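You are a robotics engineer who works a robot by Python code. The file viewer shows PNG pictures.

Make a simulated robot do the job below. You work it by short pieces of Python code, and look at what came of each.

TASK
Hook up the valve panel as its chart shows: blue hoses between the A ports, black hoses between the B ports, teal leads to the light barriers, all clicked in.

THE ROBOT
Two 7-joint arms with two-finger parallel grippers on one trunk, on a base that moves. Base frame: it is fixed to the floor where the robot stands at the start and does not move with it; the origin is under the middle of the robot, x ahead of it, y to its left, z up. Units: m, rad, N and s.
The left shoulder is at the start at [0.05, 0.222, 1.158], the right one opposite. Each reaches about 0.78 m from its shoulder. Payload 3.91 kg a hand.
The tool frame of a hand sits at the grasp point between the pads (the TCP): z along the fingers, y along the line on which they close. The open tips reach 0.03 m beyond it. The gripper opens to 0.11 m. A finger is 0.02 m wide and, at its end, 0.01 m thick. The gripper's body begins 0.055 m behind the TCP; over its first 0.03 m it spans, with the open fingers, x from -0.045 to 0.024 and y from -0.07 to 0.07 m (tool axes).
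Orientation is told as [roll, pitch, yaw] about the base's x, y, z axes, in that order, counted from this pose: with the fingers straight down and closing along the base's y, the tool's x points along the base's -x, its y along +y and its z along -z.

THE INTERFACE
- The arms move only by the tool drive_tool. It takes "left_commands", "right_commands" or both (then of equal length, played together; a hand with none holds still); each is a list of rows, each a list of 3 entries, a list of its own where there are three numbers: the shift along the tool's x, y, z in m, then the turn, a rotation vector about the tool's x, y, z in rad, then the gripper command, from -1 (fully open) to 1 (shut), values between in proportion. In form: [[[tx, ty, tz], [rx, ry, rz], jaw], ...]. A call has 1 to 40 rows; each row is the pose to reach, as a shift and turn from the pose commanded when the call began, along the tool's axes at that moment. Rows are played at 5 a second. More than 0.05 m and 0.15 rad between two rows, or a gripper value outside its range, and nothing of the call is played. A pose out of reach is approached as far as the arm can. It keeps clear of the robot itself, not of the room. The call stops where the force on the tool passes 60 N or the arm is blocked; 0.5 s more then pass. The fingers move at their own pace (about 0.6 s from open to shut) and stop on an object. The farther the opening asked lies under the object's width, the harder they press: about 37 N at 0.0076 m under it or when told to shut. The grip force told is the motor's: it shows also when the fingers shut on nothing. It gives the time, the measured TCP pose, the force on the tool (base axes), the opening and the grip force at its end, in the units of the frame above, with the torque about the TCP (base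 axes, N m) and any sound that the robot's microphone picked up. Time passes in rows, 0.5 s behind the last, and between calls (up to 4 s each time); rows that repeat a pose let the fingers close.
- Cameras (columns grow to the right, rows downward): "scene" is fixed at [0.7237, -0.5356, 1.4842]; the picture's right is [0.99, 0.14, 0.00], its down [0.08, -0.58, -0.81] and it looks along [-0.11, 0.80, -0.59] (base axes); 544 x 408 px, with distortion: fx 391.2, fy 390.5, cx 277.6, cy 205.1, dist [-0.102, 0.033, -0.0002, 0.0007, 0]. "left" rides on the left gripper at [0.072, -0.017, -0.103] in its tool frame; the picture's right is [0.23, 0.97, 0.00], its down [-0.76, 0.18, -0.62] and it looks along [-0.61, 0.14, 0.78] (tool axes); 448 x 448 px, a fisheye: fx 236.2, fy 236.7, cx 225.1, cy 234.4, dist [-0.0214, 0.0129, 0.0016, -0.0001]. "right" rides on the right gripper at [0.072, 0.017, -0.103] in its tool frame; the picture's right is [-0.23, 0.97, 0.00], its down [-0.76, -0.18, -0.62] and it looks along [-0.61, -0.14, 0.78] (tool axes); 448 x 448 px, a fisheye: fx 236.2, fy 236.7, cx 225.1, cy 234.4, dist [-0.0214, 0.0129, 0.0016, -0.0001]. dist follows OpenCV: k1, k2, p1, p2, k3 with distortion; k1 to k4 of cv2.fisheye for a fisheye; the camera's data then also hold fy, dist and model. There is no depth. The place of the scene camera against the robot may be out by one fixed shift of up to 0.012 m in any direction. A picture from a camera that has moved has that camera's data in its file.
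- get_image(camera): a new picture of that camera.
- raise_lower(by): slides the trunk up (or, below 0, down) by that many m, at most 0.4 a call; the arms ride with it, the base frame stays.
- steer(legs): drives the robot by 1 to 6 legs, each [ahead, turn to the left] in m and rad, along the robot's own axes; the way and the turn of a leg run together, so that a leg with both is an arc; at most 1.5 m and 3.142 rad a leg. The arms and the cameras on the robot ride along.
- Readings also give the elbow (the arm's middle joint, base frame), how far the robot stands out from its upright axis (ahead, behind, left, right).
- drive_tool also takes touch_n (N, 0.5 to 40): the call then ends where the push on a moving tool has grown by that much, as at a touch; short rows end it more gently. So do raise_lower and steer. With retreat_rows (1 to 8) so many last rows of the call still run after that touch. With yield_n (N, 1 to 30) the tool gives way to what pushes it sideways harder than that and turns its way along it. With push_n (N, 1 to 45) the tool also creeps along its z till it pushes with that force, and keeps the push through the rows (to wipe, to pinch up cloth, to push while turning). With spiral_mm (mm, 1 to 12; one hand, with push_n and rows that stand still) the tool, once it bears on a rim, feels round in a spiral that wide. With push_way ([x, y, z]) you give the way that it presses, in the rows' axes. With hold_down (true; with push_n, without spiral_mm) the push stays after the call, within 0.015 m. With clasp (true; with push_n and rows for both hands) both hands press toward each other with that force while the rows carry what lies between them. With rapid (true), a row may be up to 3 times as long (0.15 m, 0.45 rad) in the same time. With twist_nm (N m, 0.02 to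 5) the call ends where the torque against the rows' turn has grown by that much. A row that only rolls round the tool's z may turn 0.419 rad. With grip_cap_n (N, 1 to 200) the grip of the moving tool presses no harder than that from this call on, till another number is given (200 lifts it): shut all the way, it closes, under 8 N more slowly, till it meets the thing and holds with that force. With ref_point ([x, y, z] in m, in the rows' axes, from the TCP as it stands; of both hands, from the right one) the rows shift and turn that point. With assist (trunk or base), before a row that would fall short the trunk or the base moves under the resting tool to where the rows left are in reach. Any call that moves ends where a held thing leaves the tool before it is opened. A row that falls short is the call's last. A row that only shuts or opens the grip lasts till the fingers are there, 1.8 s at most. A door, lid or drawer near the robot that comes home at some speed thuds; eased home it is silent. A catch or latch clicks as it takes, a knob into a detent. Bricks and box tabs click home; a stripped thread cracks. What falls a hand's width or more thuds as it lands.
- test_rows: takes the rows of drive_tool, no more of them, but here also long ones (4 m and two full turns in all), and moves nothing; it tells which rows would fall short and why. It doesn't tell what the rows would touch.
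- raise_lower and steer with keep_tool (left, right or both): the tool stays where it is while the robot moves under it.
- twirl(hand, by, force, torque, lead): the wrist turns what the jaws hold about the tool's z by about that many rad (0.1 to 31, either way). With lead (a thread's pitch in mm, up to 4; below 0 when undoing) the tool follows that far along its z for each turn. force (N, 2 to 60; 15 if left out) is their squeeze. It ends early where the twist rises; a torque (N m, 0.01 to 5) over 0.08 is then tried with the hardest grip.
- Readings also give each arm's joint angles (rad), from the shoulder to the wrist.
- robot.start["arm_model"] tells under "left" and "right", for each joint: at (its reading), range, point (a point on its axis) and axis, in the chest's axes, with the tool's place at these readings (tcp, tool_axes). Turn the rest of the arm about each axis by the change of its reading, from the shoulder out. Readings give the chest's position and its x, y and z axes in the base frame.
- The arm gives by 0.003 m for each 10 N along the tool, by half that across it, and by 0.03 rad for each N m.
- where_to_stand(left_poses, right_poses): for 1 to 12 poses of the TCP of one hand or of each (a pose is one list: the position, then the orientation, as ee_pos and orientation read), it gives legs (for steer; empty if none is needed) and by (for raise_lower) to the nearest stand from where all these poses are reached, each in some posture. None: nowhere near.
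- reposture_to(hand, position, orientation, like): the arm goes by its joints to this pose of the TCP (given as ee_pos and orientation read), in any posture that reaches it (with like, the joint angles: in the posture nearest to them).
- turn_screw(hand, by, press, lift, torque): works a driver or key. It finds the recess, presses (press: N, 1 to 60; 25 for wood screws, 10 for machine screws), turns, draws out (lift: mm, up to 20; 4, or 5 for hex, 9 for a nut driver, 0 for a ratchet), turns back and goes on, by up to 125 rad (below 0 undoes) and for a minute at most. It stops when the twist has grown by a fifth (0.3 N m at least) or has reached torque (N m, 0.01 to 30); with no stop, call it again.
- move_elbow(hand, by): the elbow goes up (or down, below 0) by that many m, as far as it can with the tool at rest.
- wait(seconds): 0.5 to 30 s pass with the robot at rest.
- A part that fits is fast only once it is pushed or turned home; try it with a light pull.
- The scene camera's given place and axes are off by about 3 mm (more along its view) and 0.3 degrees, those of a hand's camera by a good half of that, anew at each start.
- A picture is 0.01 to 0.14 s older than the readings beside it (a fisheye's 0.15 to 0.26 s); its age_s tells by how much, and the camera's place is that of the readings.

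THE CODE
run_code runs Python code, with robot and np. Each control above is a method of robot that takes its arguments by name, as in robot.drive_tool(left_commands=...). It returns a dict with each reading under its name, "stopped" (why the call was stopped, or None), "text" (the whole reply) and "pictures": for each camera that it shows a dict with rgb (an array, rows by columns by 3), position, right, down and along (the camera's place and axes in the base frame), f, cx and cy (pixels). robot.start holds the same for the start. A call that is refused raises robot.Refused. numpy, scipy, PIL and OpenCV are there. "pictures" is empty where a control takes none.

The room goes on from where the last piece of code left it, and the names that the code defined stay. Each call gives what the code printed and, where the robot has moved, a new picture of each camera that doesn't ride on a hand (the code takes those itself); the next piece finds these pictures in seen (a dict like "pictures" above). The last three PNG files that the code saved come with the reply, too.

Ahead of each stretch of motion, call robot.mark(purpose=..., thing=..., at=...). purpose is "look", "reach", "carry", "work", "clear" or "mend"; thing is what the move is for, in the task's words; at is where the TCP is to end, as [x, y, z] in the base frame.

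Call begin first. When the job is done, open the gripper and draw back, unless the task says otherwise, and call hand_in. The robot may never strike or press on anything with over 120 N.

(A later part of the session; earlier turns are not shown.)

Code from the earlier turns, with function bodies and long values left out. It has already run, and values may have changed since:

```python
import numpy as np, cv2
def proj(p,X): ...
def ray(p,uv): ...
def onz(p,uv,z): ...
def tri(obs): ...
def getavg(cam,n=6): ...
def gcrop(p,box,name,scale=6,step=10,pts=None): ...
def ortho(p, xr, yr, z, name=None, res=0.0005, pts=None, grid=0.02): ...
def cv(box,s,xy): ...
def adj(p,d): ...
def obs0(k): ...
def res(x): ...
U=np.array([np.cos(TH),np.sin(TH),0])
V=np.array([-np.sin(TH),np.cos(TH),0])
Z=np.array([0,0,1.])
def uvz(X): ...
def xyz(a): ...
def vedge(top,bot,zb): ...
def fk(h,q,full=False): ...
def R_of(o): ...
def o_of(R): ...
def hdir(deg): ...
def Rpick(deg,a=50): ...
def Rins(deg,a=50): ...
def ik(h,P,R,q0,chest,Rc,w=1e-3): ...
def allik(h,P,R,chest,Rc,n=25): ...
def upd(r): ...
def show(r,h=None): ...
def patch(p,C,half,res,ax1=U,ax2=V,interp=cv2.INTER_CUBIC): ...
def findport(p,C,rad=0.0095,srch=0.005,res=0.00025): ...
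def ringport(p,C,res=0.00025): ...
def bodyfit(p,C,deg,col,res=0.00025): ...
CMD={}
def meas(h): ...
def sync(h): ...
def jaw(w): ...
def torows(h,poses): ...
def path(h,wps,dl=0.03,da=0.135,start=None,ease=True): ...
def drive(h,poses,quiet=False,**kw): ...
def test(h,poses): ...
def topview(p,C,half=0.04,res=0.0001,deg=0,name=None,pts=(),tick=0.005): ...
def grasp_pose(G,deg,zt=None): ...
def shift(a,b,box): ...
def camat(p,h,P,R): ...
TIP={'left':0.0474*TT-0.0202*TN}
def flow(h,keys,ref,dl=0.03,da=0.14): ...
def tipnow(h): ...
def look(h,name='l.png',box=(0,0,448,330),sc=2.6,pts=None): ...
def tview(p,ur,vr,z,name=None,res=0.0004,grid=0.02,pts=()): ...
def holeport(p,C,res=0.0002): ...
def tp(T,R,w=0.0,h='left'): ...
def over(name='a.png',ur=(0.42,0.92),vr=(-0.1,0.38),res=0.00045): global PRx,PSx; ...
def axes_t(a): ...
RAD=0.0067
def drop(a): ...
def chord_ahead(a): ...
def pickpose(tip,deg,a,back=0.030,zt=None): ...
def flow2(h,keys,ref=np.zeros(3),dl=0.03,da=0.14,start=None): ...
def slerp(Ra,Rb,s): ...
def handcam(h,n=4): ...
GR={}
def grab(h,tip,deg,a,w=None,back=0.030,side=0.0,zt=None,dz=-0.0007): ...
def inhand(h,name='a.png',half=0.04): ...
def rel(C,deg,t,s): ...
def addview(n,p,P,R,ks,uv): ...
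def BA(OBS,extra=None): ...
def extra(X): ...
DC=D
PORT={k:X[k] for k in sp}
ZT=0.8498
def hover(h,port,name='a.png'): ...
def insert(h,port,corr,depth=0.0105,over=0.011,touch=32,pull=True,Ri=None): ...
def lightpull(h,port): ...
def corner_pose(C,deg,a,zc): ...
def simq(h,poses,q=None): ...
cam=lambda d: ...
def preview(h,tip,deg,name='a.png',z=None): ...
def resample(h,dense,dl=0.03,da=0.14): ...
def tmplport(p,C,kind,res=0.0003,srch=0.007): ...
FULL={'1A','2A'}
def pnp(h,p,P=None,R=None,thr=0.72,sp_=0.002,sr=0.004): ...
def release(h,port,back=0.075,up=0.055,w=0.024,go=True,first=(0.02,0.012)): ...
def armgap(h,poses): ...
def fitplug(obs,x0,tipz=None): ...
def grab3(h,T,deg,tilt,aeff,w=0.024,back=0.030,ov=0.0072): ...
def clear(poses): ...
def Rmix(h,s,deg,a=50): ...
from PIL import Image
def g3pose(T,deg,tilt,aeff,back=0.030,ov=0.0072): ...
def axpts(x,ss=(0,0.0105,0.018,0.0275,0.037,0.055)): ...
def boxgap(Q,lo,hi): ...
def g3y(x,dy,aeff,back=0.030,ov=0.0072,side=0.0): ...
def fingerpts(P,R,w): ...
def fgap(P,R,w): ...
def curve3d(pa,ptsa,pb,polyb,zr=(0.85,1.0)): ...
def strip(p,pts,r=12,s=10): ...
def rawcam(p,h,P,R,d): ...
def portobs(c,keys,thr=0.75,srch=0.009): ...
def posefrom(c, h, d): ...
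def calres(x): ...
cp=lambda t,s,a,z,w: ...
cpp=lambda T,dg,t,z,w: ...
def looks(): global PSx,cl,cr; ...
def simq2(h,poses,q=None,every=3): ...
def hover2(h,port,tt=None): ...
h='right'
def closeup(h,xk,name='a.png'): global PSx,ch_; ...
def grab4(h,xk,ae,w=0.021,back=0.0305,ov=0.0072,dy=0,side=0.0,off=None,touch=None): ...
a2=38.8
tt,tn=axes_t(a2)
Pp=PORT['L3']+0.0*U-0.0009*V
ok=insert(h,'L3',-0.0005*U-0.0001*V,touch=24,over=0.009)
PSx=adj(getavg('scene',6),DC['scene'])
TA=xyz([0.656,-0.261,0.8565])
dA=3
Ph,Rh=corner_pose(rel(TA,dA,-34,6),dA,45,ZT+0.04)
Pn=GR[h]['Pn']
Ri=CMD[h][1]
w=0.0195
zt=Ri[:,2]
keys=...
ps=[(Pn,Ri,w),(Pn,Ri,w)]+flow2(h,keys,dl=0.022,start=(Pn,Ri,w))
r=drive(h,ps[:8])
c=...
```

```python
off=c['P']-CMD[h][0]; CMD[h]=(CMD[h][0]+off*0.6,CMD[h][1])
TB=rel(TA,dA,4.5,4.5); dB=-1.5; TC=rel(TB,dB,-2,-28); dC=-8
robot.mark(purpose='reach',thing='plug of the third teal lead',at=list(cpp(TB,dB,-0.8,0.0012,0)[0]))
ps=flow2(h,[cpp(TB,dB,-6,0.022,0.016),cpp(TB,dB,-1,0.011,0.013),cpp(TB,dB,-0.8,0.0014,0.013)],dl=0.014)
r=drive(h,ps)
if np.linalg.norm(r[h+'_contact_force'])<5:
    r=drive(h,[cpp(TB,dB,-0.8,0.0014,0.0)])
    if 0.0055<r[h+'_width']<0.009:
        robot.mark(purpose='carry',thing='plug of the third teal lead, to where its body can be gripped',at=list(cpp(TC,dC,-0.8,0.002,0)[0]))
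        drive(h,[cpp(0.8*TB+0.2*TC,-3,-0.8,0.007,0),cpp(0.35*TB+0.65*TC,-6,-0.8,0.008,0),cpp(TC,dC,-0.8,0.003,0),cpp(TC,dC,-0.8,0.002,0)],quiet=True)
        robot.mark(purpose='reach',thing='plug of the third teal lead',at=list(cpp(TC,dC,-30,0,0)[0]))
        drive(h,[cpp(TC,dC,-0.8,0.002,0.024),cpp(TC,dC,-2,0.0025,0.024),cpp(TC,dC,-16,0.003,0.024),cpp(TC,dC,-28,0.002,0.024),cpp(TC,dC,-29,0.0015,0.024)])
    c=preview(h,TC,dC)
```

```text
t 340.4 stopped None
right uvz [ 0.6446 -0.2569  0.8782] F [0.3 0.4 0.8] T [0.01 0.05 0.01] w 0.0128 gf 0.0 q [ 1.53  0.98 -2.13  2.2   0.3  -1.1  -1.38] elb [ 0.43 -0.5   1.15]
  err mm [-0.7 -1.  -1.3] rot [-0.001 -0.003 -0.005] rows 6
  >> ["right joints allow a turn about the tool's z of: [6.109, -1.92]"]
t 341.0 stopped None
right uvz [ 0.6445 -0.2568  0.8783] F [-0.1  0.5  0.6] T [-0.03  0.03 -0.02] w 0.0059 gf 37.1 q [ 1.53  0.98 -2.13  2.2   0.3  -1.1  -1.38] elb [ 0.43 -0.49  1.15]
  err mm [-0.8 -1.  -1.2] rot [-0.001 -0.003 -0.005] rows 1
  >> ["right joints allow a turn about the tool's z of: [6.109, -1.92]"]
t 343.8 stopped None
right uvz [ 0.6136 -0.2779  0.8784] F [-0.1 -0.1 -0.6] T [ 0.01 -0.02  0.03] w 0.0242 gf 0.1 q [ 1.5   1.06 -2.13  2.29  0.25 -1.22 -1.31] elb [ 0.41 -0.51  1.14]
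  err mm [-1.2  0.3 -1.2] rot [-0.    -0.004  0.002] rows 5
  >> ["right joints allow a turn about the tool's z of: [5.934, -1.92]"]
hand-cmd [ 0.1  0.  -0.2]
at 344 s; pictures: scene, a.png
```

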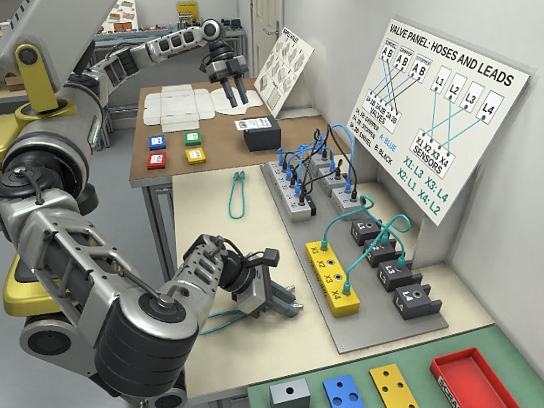

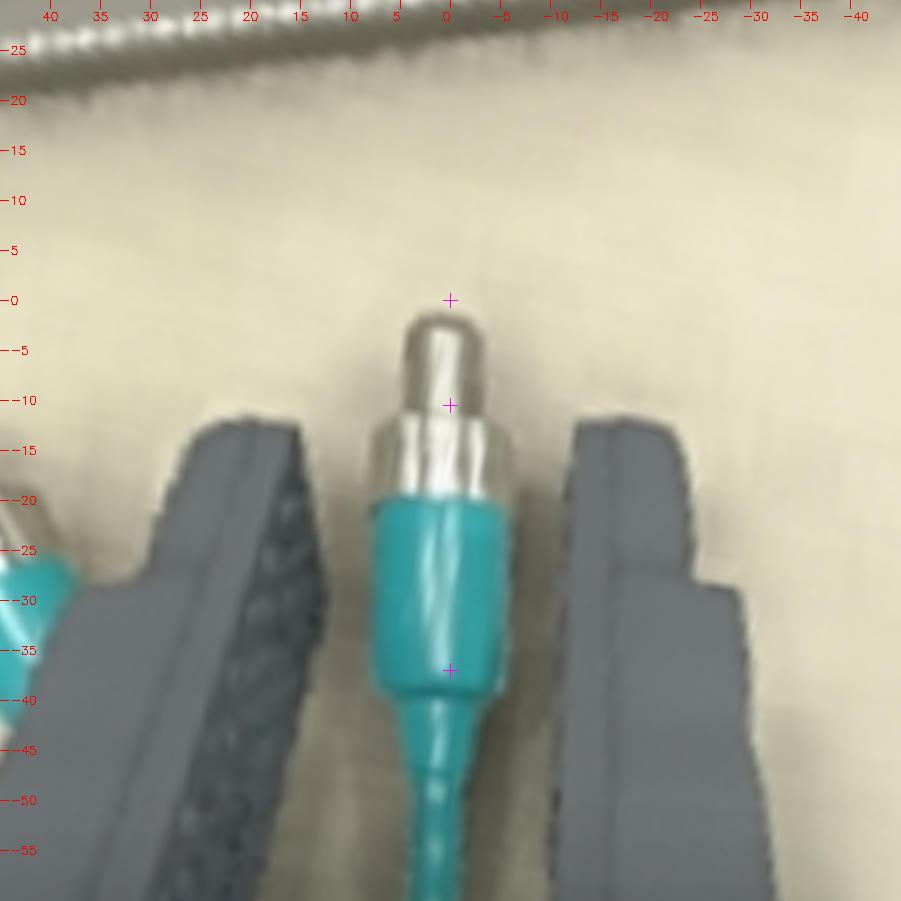

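```python
TC=rel(TC,dC,-1.2,0.7); dC=-8.7
r=drive(h,[cpp(TC,dC,-29.6,0.0005,0.022),cpp(TC,dC,-29.7,0.0003,0.019)],quiet=True)
if np.linalg.norm(r[h+'_contact_force'])<6:
    r=drive(h,[cpp(TC,dC,-29.7,0.0003,0.0)])
    tt,tn=axes_t(45); Pm,Rm=meas(h); TIP[h]=(0.0305+chord_ahead(45))*tt-(drop(45)-RAD+0.7*max(0,Pm[2]-ZT-drop(45)))*tn; GR[h]=dict(a=45,deg=dC,tt=tt,tn=tn)
    inhand(h,'r.png')
    if 0.0115<r[h+'_width']<0.013:
        Pp=PORT['X3']; Ri=Rins(0,45)
        keys=[(xyz([0.661,-0.279,0.880]),Rmix(h,0.04,-8,45),0),(xyz([0.676,-0.262,0.903]),Rmix(h,0.33,-6,45),0),(xyz([0.698,-0.254,0.915]),Rmix(h,0.7,-3,45),0),(Pp+0.026*Z-0.008*U,Rmix(h,0.96,0,45),0),(Pp+0.016*Z,Ri,0)]
        ps=flow2(h,keys,ref=TIP[h],dl=0.025); test(h,ps)
        robot.mark(purpose='carry',thing='teal lead plug to port X3',at=list(ps[-1][0]))
        drive(h,ps); e,cc=hover2(h,'X3')
```

```text
t 345.1 stopped None
right uvz [ 0.6117 -0.2763  0.8781] F [ 0.  -0.4  2.1] T [-0.04 -0.01 -0.03] w 0.0124 gf 37.9 q [ 1.49  1.04 -2.13  2.3   0.25 -1.25 -1.29] elb [ 0.41 -0.51  1.14]
  err mm [-1.3  0.4 -0.3] rot [-0.001 -0.006 -0.002] rows 1
  >> ["right joints allow a turn about the tool's z of: [5.934, -1.92]"]
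24 every row is in reach
t 350.2 stopped None
right uvz [ 0.7137 -0.2558  0.9496] F [0.3 0.3 0.1] T [ 0.02 -0.04  0.  ] w 0.0124 gf 37.2 q [ 1.1   0.97 -1.28  2.04  0.59 -1.21  1.15] elb [ 0.41 -0.49  1.08]
  err mm [-1.  -0.3  0.1] rot [-0.001  0.002  0.002] rows 24
  >> ["right joints allow a turn about the tool's z of: [3.142, -4.887]"]
pnp [('X2', 0.87), ('X3', 0.94)] vs cmd mm [-3.3 -0.3 -0.2] mrad [-0.2  0.5  0.2] res [0.14 0.07] sd [1.1 0.3 0.6]
tip-port [-3.4 -0.3 15.7]
at 350 s; pictures: scene, r.png, l.png, a.png
```

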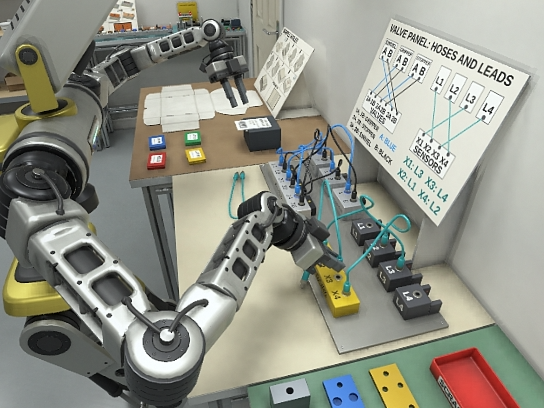

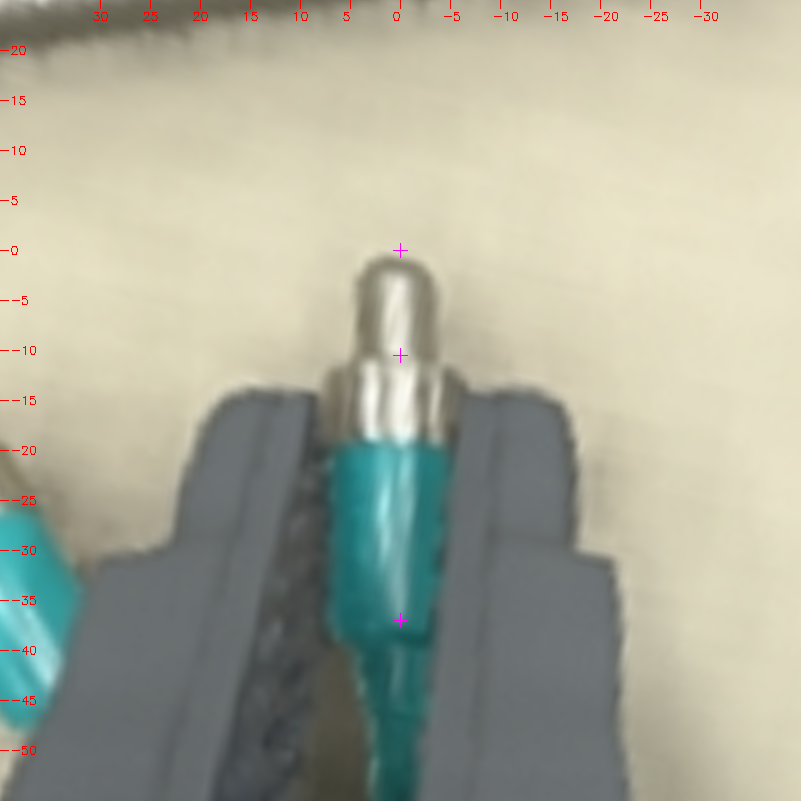

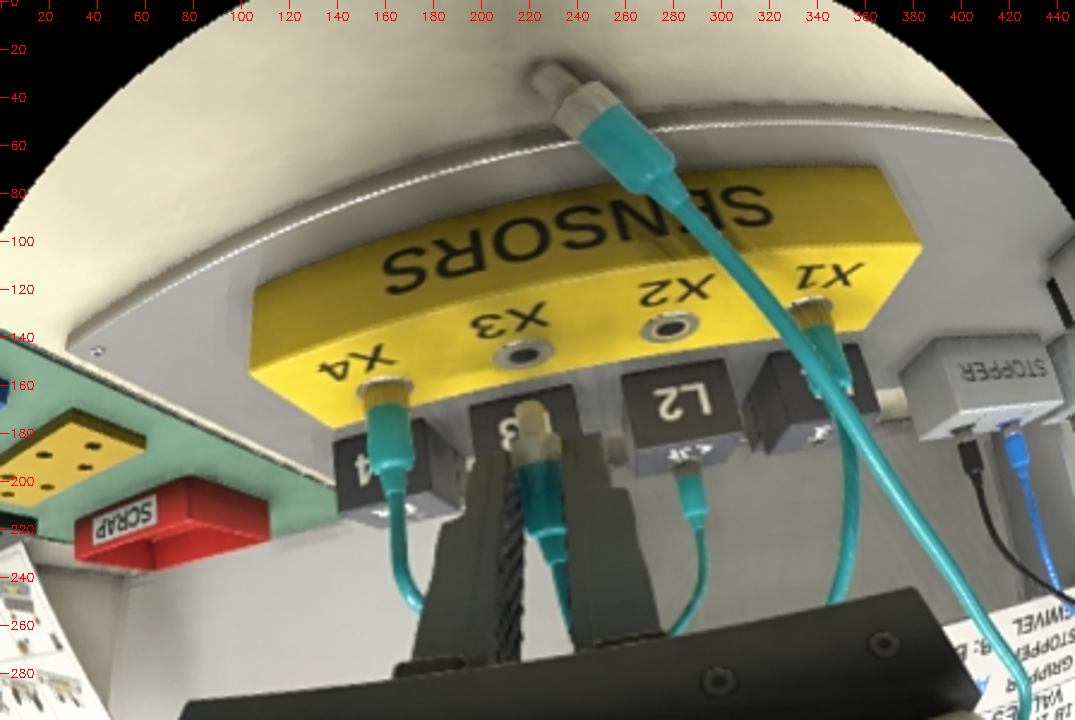

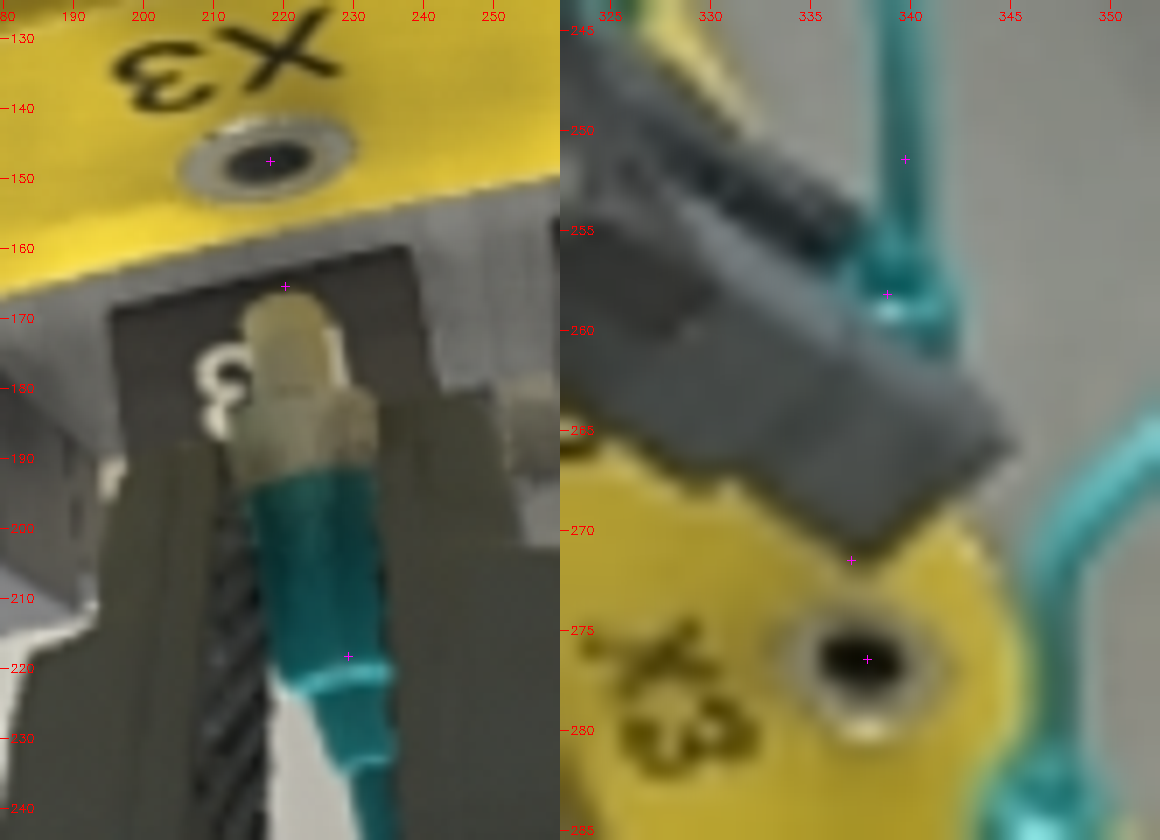

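```python
tt,tn=GR[h]['tt'],GR[h]['tn']; TIP[h]=TIP[h]-0.0007*tt
ok=insert(h,'X3',0.0022*U+0.0004*V,touch=24,over=0.009)
print(ok)
if ok: FULL.add('X3')
PSx=adj(getavg('scene',6),DC['scene']); cl=handcam('left',5); cr=handcam('right',4); Pt,Rt,ccr=pnp(h,cr)
i1=gcrop(ccr,(205,35,305,135),None,8.1,10); i2=gcrop(PSx,(285,255,330,300),None,18,5)
Image.fromarray(np.hstack([i1[:808],i2[:808]])).save('a.png'); gcrop(PSx,(270,160,440,320),'l.png',6,10); gcrop(cl,(100,185,160,245),'r.png',14,5);
```

```text
t 352.9 stopped None
right uvz [ 0.7156 -0.2558  0.9205] F [-1.7  0.5 12.6] T [ 0.01 -0.19 -0.05] w 0.0124 gf 37.8 q [ 1.03  0.96 -1.32  1.99  0.48 -1.14  1.19] elb [ 0.41 -0.49  1.08]
  err mm [-1.3 -0.7  7.2] rot [ 0.    -0.016  0.004] rows 12
  >> ["right joints allow a turn about the tool's z of: [2.967, -4.887]", 'heard: snap']
PRESS tip-port [  1.6  -0.2 -11.9] snap True
t 353.8 stopped None
right uvz [ 0.7163 -0.2552  0.9217] F [ 4.5  2.6 -4.3] T [ 0.11 -0.12  0.04] w 0.0124 gf 37.3 q [ 1.04  0.95 -1.31  1.99  0.51 -1.15  1.18] elb [ 0.41 -0.49  1.07]
  err mm [ 0.   0.2 -3.8] rot [-0.001  0.003  0.006] rows 4
  >> ["right joints allow a turn about the tool's z of: [3.142, -4.887]"]
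PULL F -4.3 rise mm 1.2 tip-port [  1.4   0.4 -11.2]
True
no ports
at 354 s; pictures: scene, a.png, l.png, r.png
```

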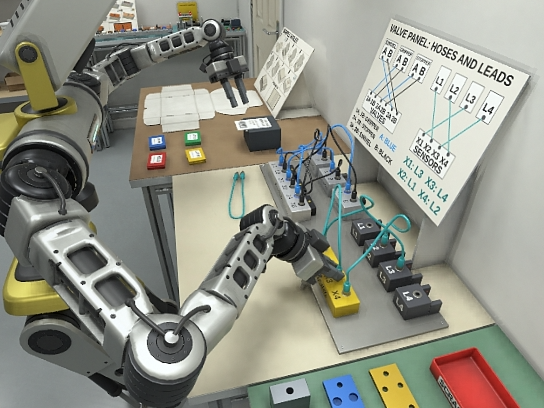

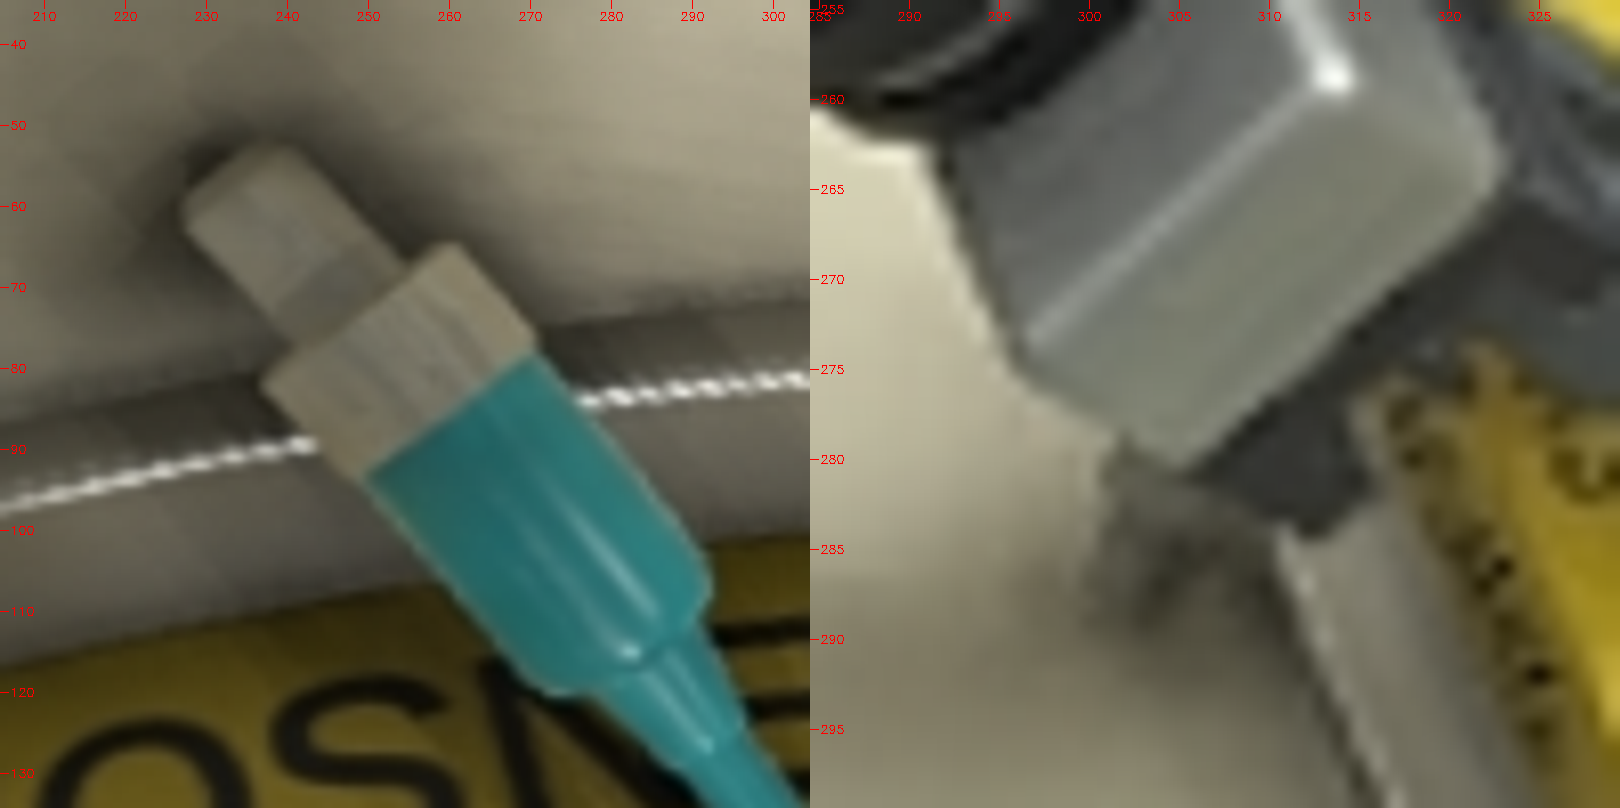

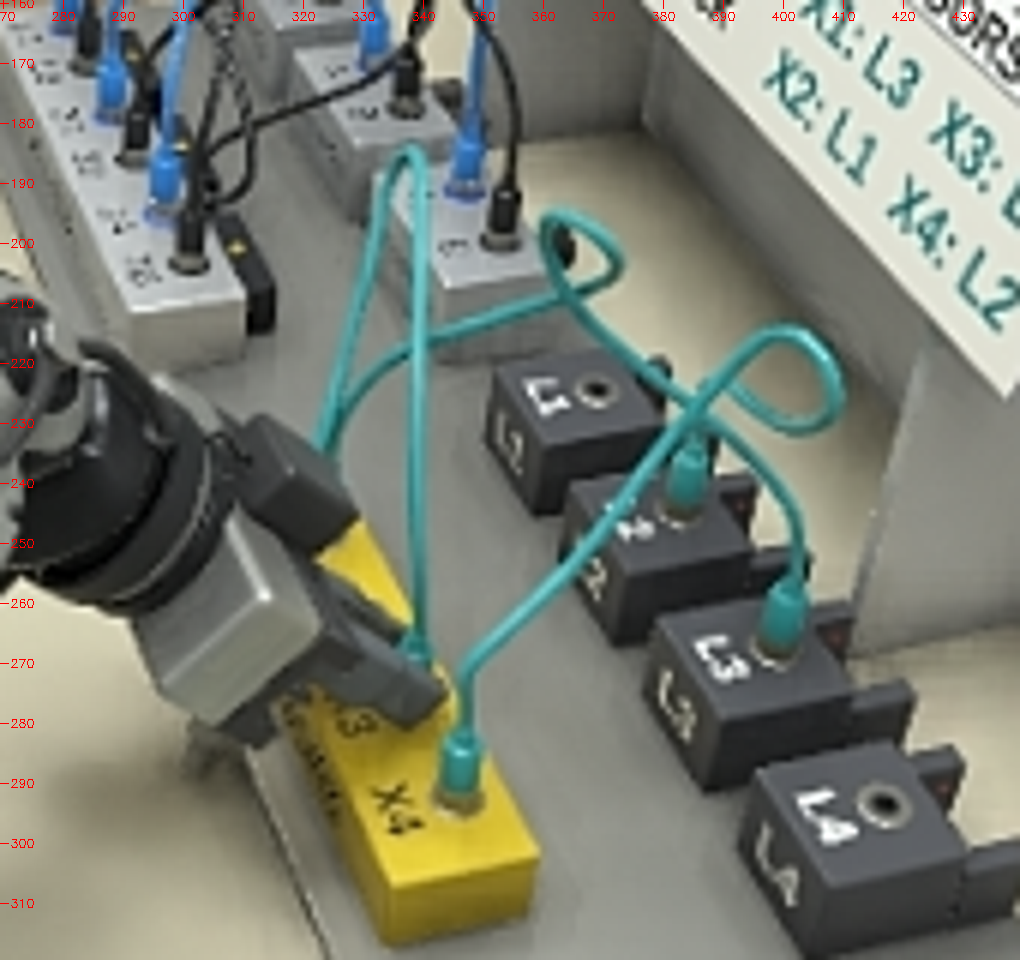

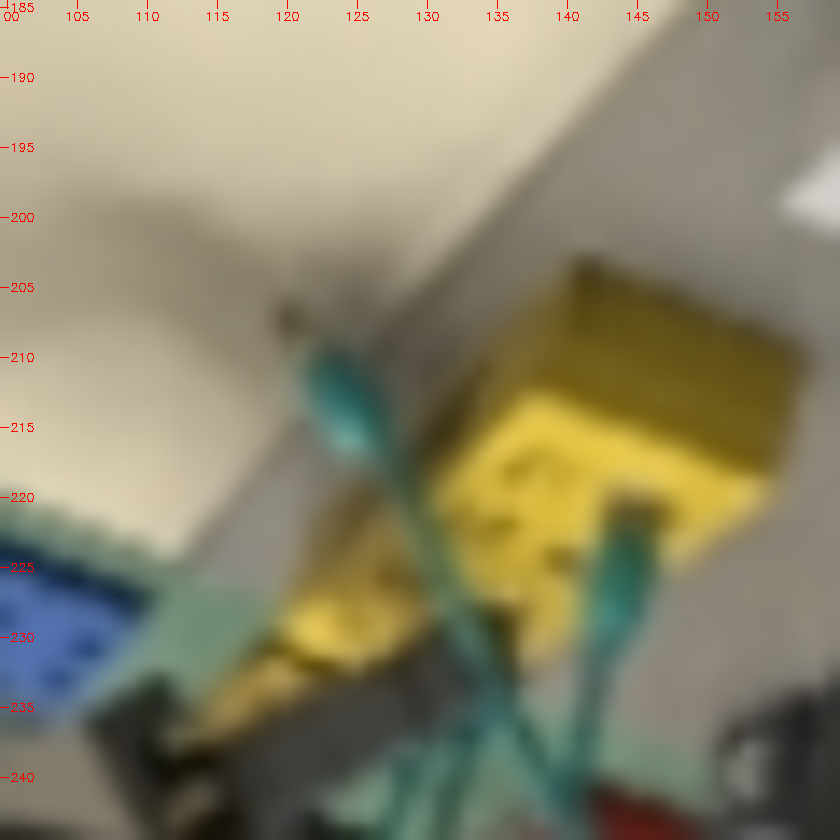

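```python
obs=[(cr,0.0,(232.3,55.8),1.5),(cr,0.0105,(248,73.5),1.5),(cr,0.018,(260,86),1.5),(cr,0.037,(282.5,114.5),1.5),(cr,0.045,(292,127),1.5),
     (PSx,0.0,(302,288.6),1.0),(cl,0.0275,(124,213),0.4),(cl,0.0,(120,207),0.7),(cl,0.06,(129.3,221.3),1.2)]
xk=fitplug(obs,[0.668,-0.24,0.853,215,45],tipz=ZT+0.0045)
for ae in (42,46):
  for dy in (0,-10,-20):
    Pg,Rg,tipv=g3y(xk,dy,ae); print(ae,dy,uvz(Pg),fgap(Pg,Rg,0.021-dy*0.0002))
```

```text
[  0.6689  -0.233    0.8526 221.0138  44.5266] [ 0.6  0.2 -0.2 -1.2 -1.3 -1.8  0.2 -0.7  0.3 -0.5  0.5 -1.8  1.5  3.5  1.1  1.6  0.1  0.8  0.4]
42 0 [ 0.6807 -0.2227  0.8985] {'valve': 174.2, 'plate': 12.3, 'table': 18.3, 'sens': 0.0}
42 -10 [ 0.6801 -0.2219  0.8985] {'valve': 169.8, 'plate': 12.5, 'table': 18.3, 'sens': 0.2}
42 -20 [ 0.6797 -0.221   0.8985] {'valve': 166.2, 'plate': 12.6, 'table': 18.3, 'sens': 4.0}
46 0 [ 0.6818 -0.2218  0.8985] {'valve': 172.4, 'plate': 12.5, 'table': 18.5, 'sens': 0.0}
46 -10 [ 0.6813 -0.2212  0.8985] {'valve': 168.3, 'plate': 12.5, 'table': 18.5, 'sens': 0.0}
46 -20 [ 0.681  -0.2205  0.8985] {'valve': 164.9, 'plate': 12.5, 'table': 18.5, 'sens': 3.3}
at 354 s; pictures: none, as the robot has not moved
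```

```python
def g3p(x,dy,aeff,back=0.0305,ov=0.0072,side=0.0):
    C=axpts(x,(back,))[0]; deg=x[3]+dy; tl=np.degrees(np.arctan(np.tan(np.radians(x[4]))/np.cos(np.radians(dy))))
    t=hdir(deg)*np.cos(np.radians(tl))-Z*np.sin(np.radians(tl)); T=C+back*t+side*np.cross(Z,hdir(deg)); P,R=g3pose(T,deg,tl,aeff,back,ov); return P,R,R.T@(T-P)
Pg,Rg,tipv=g3p(xk,-21,44); print(fgap(Pg,Rg,0.025))
Pn=GR[h]['Pn']; Ri=CMD[h][1]; w=0.020; d=hdir(0); Ph=Pg+0.034*Z-0.008*U
keys=[(Pn-0.018*d+0.013*Z,Ri,w),(xyz([0.668,-0.245,0.942]),slerp(Ri,Rg,0.5),0.024),(Ph,Rg,0.027)]
ps=[(Pn,Ri,w),(Pn,Ri,w)]+flow2(h,keys,dl=0.02,start=(Pn,Ri,w))
test(h,ps+[(Pg,Rg,0.024)]); print([fgap(*p)['sens'] for p in ps])
robot.mark(purpose='clear',thing='plug in X3',at=list(ps[3][0])); drive(h,ps[:4],quiet=True)
robot.mark(purpose='reach',thing='free plug of the teal lead',at=list(ps[-1][0])); drive(h,ps[4:])
closeup(h,xk)
```

```text
{'valve': 165.8, 'plate': 12.9, 'table': 18.5, 'sens': 4.3}
12 every row is in reach
[3.8, 3.8, 15.2, 19.4, 27.4, 32.2, 31.4, 28.0, 22.6, 20.0, 19.7]
t 356.7 stopped None
right uvz [ 0.6692 -0.2211  0.9328] F [ 0.1 -0.  -0.2] T [-0.    0.02  0.02] w 0.0264 gf 0.0 q [ 1.3   0.73 -1.33  1.69  1.35 -1.61  0.58] elb [ 0.47 -0.45  1.1 ]
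  err mm [-2.6 -0.4  0.1] rot [-0.001  0.002 -0.001] rows 7
  >> ["right joints allow a turn about the tool's z of: [2.443, -3.491]"]
at 357 s; pictures: scene, l.png, a.png
```

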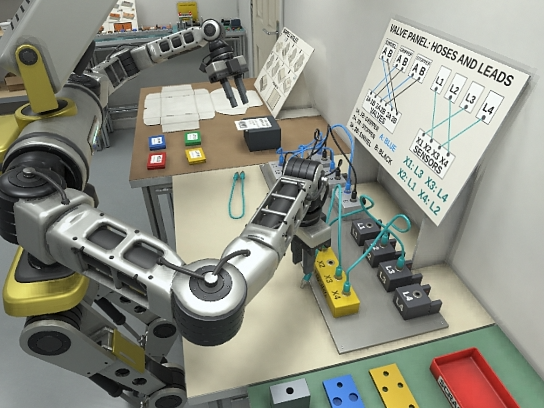

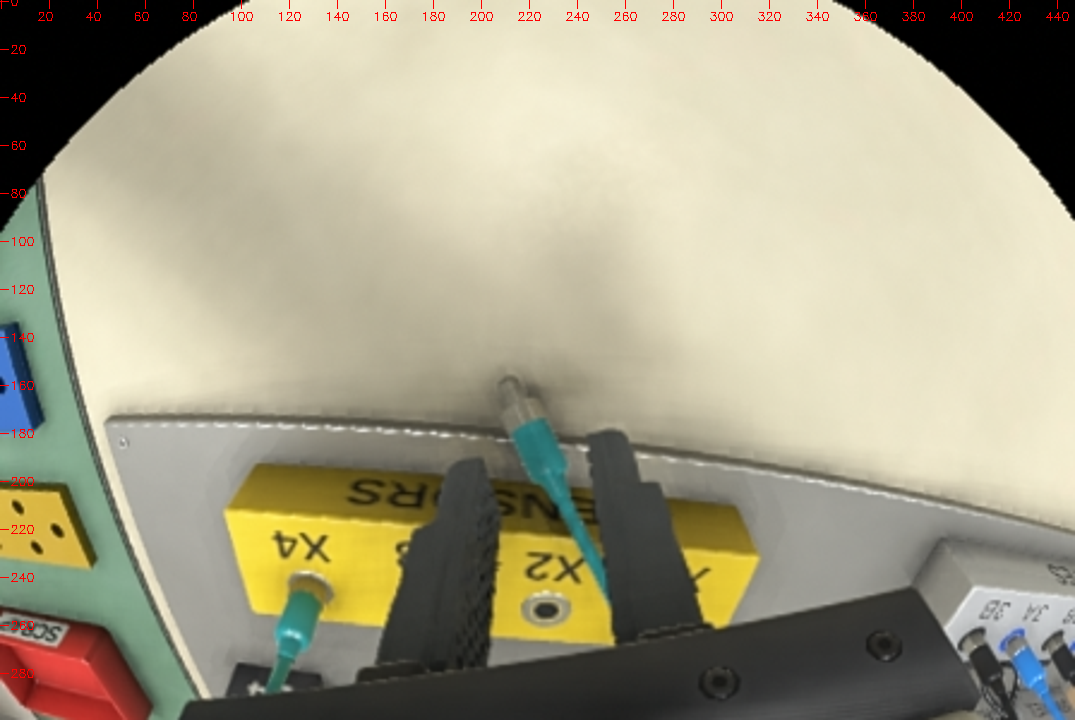

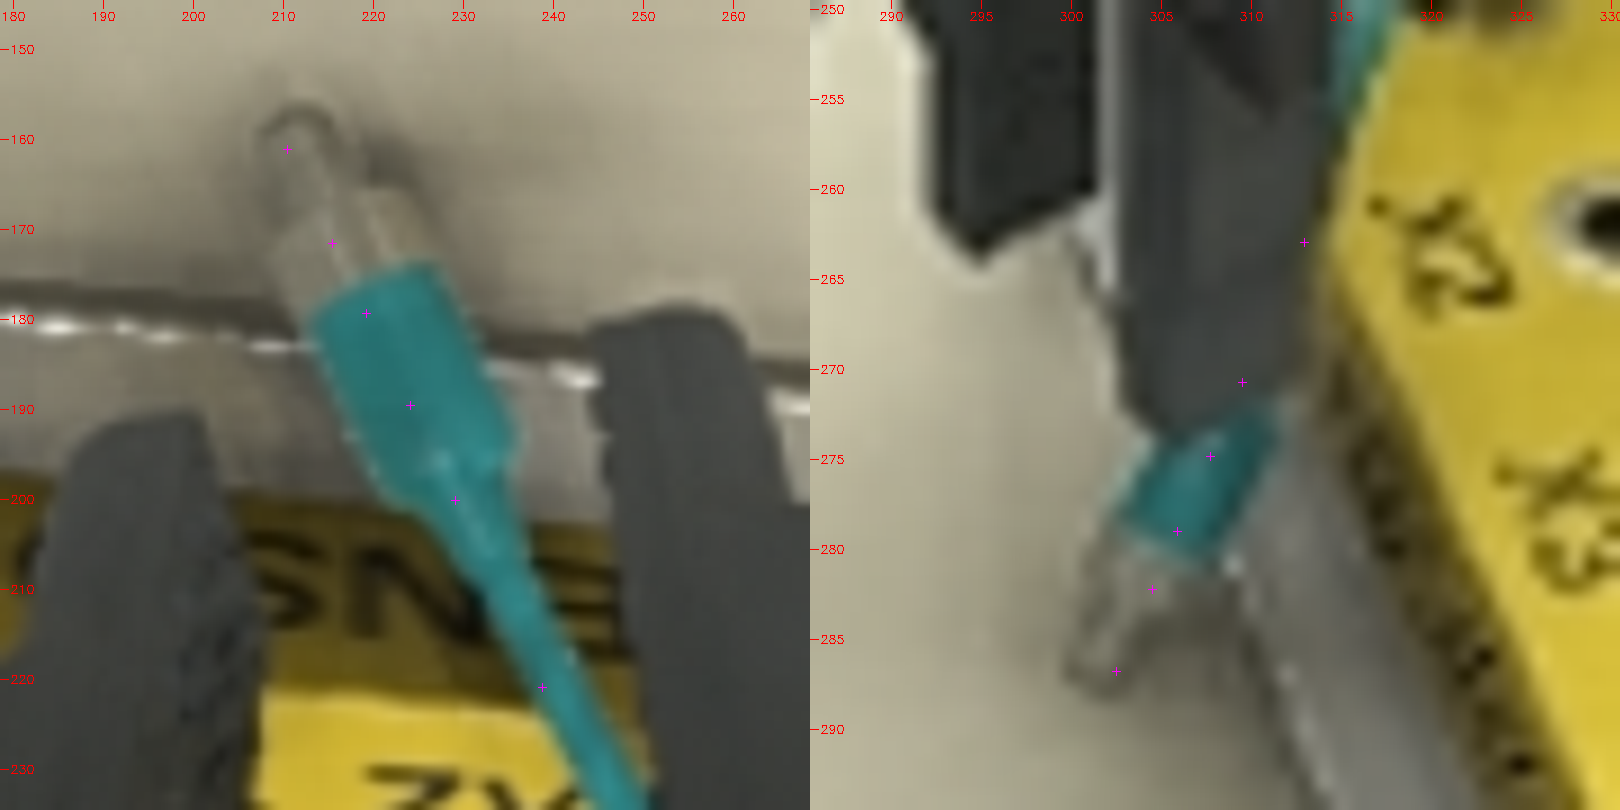

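```python
Pt,Rt,cc=pnp(h,ch_); off=Pt-CMD[h][0]
print('block edge',uvz(onz(cc,(212,221.5),0.8888)),uvz(onz(cc,(212,198.5),0.8558)))
obs=[(cc,0.0,(210.8,156.8),0.7),(cc,0.018,(220.3,176.8),0.7),(cc,0.037,(228.8,198),0.9),(cc,0.055,(241,219),2.5),(PSx,0.0,(301.3,287.6),0.6),(PSx,0.018,(305.3,279.6),0.4),(PSx,0.072,(316,255),2.0),(cl,0.0275,(124,213),0.6),(cl,0.06,(129.3,221.3),1.5)]
xk=fitplug(obs,xk,tipz=ZT+0.0042)
ae=44; dy=-17; Pg,Rg,tipv=g3p(xk,dy,ae); w=0.025; print(fgap(Pg,Rg,w))
if fgap(Pg,Rg,w)['sens']>2.4:
    Pc=Pg-off; robot.mark(purpose='reach',thing='free plug of the teal lead',at=list(Pg))
    r=drive(h,flow2(h,[(Pc+0.018*Z-0.002*U,Rg,w),(Pc,Rg,w)],dl=0.012),touch_n=5)
    if not r['stopped']:
        r=drive(h,[(Pc,Rg,0.0)]); tt,tn=axes_t(ae); TIP[h]=tipv.copy(); TIP[h][1]=0; GR[h]=dict(a=ae,deg=xk[3]+dy,tt=tt,tn=tn); inhand(h,'a.png')
        PSx=adj(getavg('scene',4),DC['scene']); cl=handcam('left',4); Pm,Rm=meas(h); P_=[Pm+Rm@(TIP[h]-s*tt) for s in (0,0.018,0.037,0.055)]
        Image.fromarray(np.hstack([gcrop(PSx,(285,250,330,295),None,18,5,pts=P_),gcrop(cl,(105,195,150,240),None,18,5,pts=P_)])).save('l.png')
```

```text
pnp [('X2', 0.93)] vs cmd mm [-1.5 -0.4 -0.2] mrad [-0.   0.1 -0.1] res [0.01] sd [1.5 0.4 1.4]
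block edge [ 0.7025 -0.2274  0.8888] [ 0.7025 -0.2286  0.8558]
[  0.6655  -0.2329   0.8518 218.1106  40.037 ] [ 0.2  1.2 -0.8 -0.3  0.8 -0.3 -0.8 -0.1 -0.6 -0.4 -1.1  0.4  0.3  1.   0.5  0.8  0.4 -0.3 -0.2]
{'valve': 163.8, 'plate': 10.4, 'table': 16.4, 'sens': 3.6}
t 358.7 stopped None
right uvz [ 0.6803 -0.2191  0.8952] F [-0.6  0.4  0.4] T [ 0.    0.01 -0.03] w 0.0251 gf 0.0 q [ 1.26  0.65 -1.37  1.53  1.35 -1.61  0.49] elb [ 0.49 -0.42  1.09]
  err mm [-1.7  0.3 -1.6] rot [ 0.003  0.002 -0.001] rows 5
  >> ["right joints allow a turn about the tool's z of: [2.618, -3.491]"]
t 359.3 stopped None
right uvz [ 0.6801 -0.2191  0.8969] F [-1.8 -0.   0.2] T [ 0.03 -0.04  0.02] w 0.012 gf 37.5 q [ 1.26  0.65 -1.37  1.53  1.35 -1.61  0.49] elb [ 0.49 -0.42  1.09]
  err mm [-1.8  0.3  0.1] rot [ 0.004 -0.001  0.001] rows 1
  >> ["right joints allow a turn about the tool's z of: [2.618, -3.491]"]
at 359 s; pictures: scene, a.png, l.png
```

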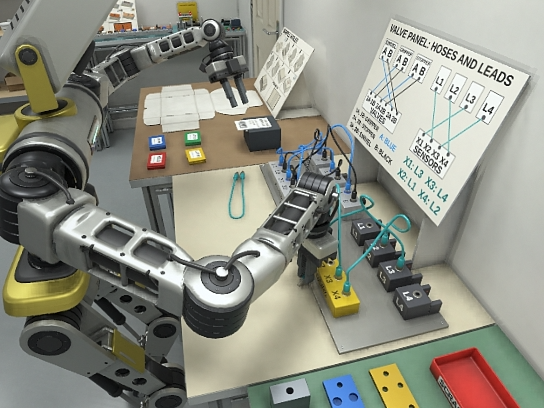

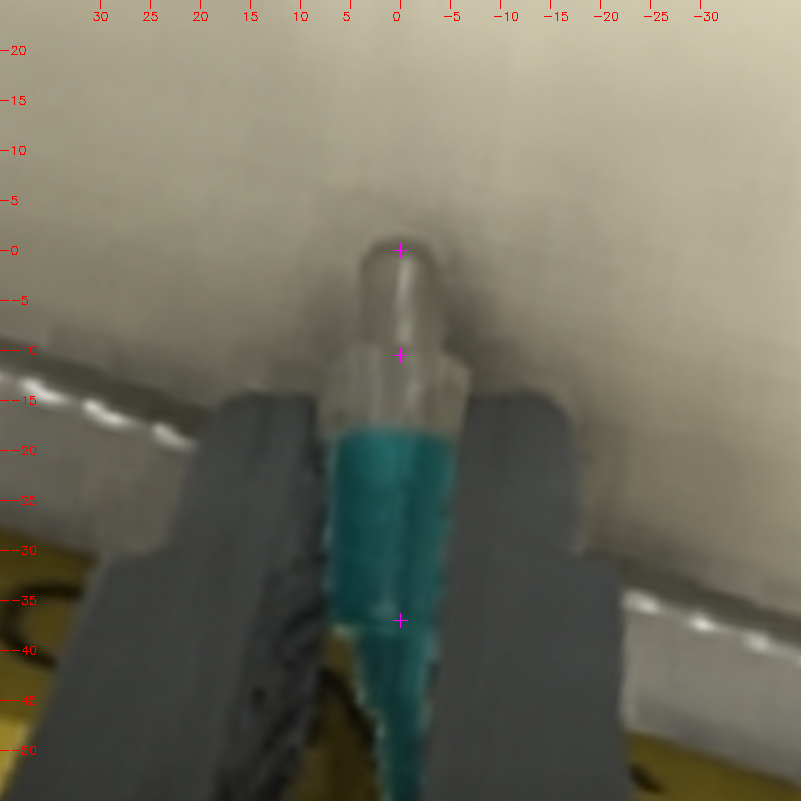

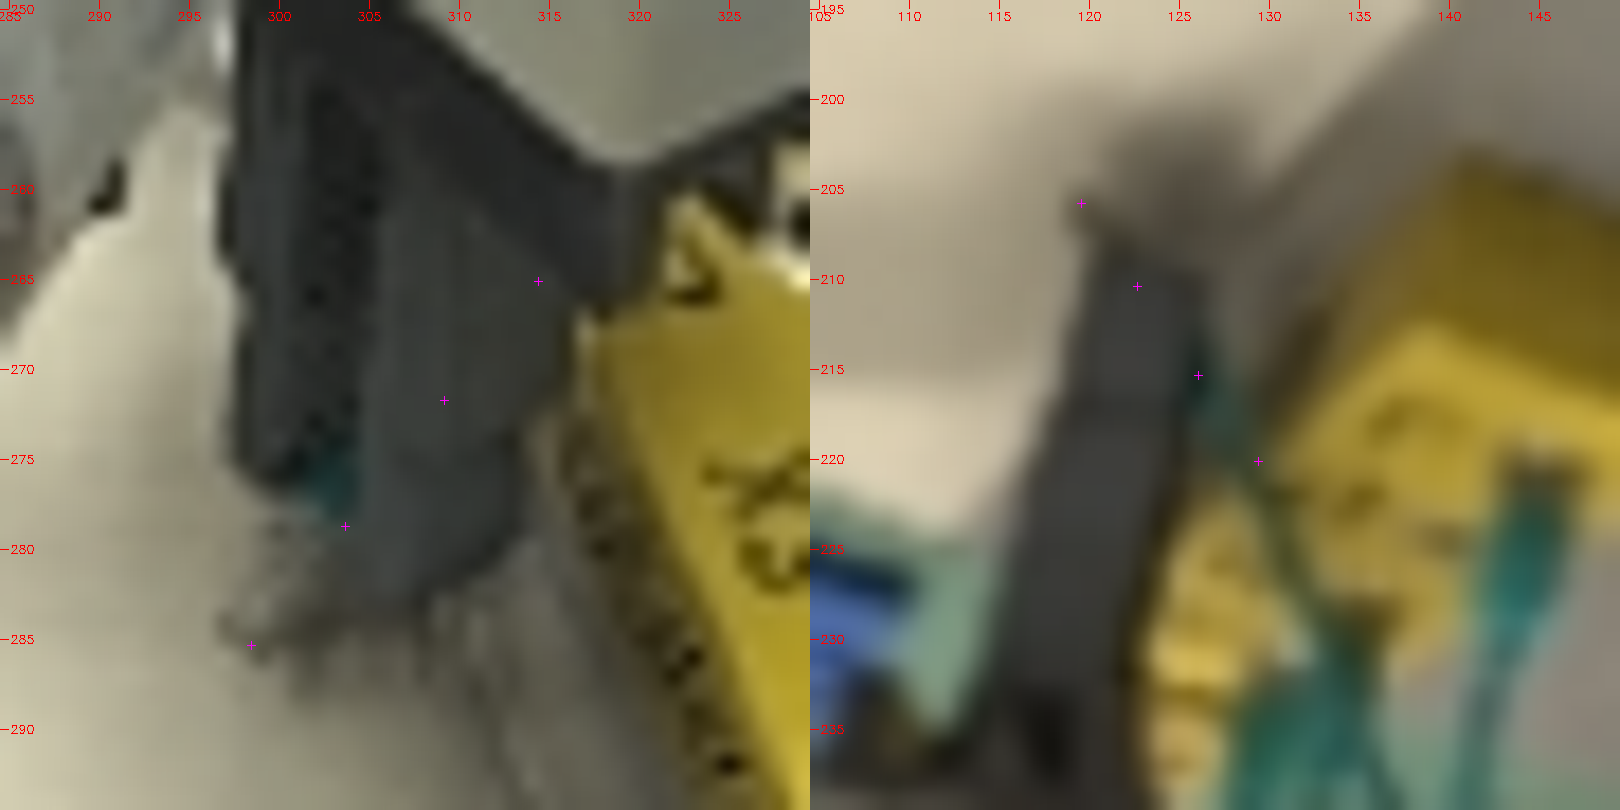

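```python
tt,tn=GR[h]['tt'],GR[h]['tn']; TIP[h]=TIP[h]+0.0009*tt+0.0002*np.cross(tn,tt)
CMD[h]=(CMD[h][0]-0.0012*U,CMD[h][1])
Pp=PORT['L4']; Ri=Rins(16,44); Rg=CMD[h][1]
keys=[(xyz([0.655,-0.234,0.882]),slerp(Rg,Ri,0.15),0),(xyz([0.662,-0.29,0.922]),slerp(Rg,Ri,0.6),0),(xyz([0.71,-0.355,0.938]),slerp(Rg,Ri,0.95),0),(xyz([0.80,-0.36,0.938]),Ri,0),(Pp+0.032*Z-0.012*U-0.004*V,Ri,0),(Pp+0.016*Z,Ri,0)]
ps=flow2(h,keys,ref=TIP[h],dl=0.024)
test(h,ps); clear(ps); simq(h,ps)
robot.mark(purpose='carry',thing='teal lead plug to light barrier L4',at=list(ps[-1][0]))
drive(h,ps); e,cc=hover2(h,'L4')
```

```text
17 every row is in reach
chart gap [0.196 0.214 0.218 0.232 0.26  0.263 0.283 0.274 0.261 0.238 0.214 0.191 0.167 0.145 0.116 0.109 0.109]
lowest body [0.972 0.988 0.999 1.007 1.01  1.009 1.002 0.992 0.986 0.984 0.982 0.98  0.979 0.975 0.963 0.956 0.955]
0 [ 1.27  0.73 -1.34  1.66  1.34 -1.6   0.55] 0.0 [ 0.47 -0.44  1.1 ]
4 [ 1.21  1.18 -1.22  2.07  1.19 -1.25  0.59] 0.0 [ 0.37 -0.53  1.12]
8 [ 1.13  1.35 -1.21  1.94  1.16 -0.82  0.42] 0.0 [ 0.33 -0.54  1.13]
12 [ 1.19  1.07 -1.21  1.55  1.22 -0.81  0.24] 0.0 [ 0.4  -0.51  1.11]
16 [ 1.2   0.89 -1.22  1.31  1.23 -0.77  0.15] 0.0 [ 0.44 -0.48  1.1 ]
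t 363.1 stopped None
right uvz [ 0.8465 -0.3505  0.9575] F [-0.   0.8 -0.6] T [0.02 0.01 0.04] w 0.012 gf 37.5 q [ 1.18  0.88 -1.2   1.3   1.21 -0.77  0.14] elb [ 0.44 -0.48  1.1 ]
  err mm [ 1.7  0.8 -0.6] rot [-0.003 -0.003 -0.001] rows 17
  >> ["right joints allow a turn about the tool's z of: [2.967, -3.142]"]
pnp [('L4', 0.74)] vs cmd mm [ 0.   1.  -1.8] mrad [0.1 0.3 0.1] res [0.08] sd [2.1 0.5 1.2]
tip-port [ 0.1  0.9 14.3]
at 363 s; pictures: scene, l.png, a.png
```

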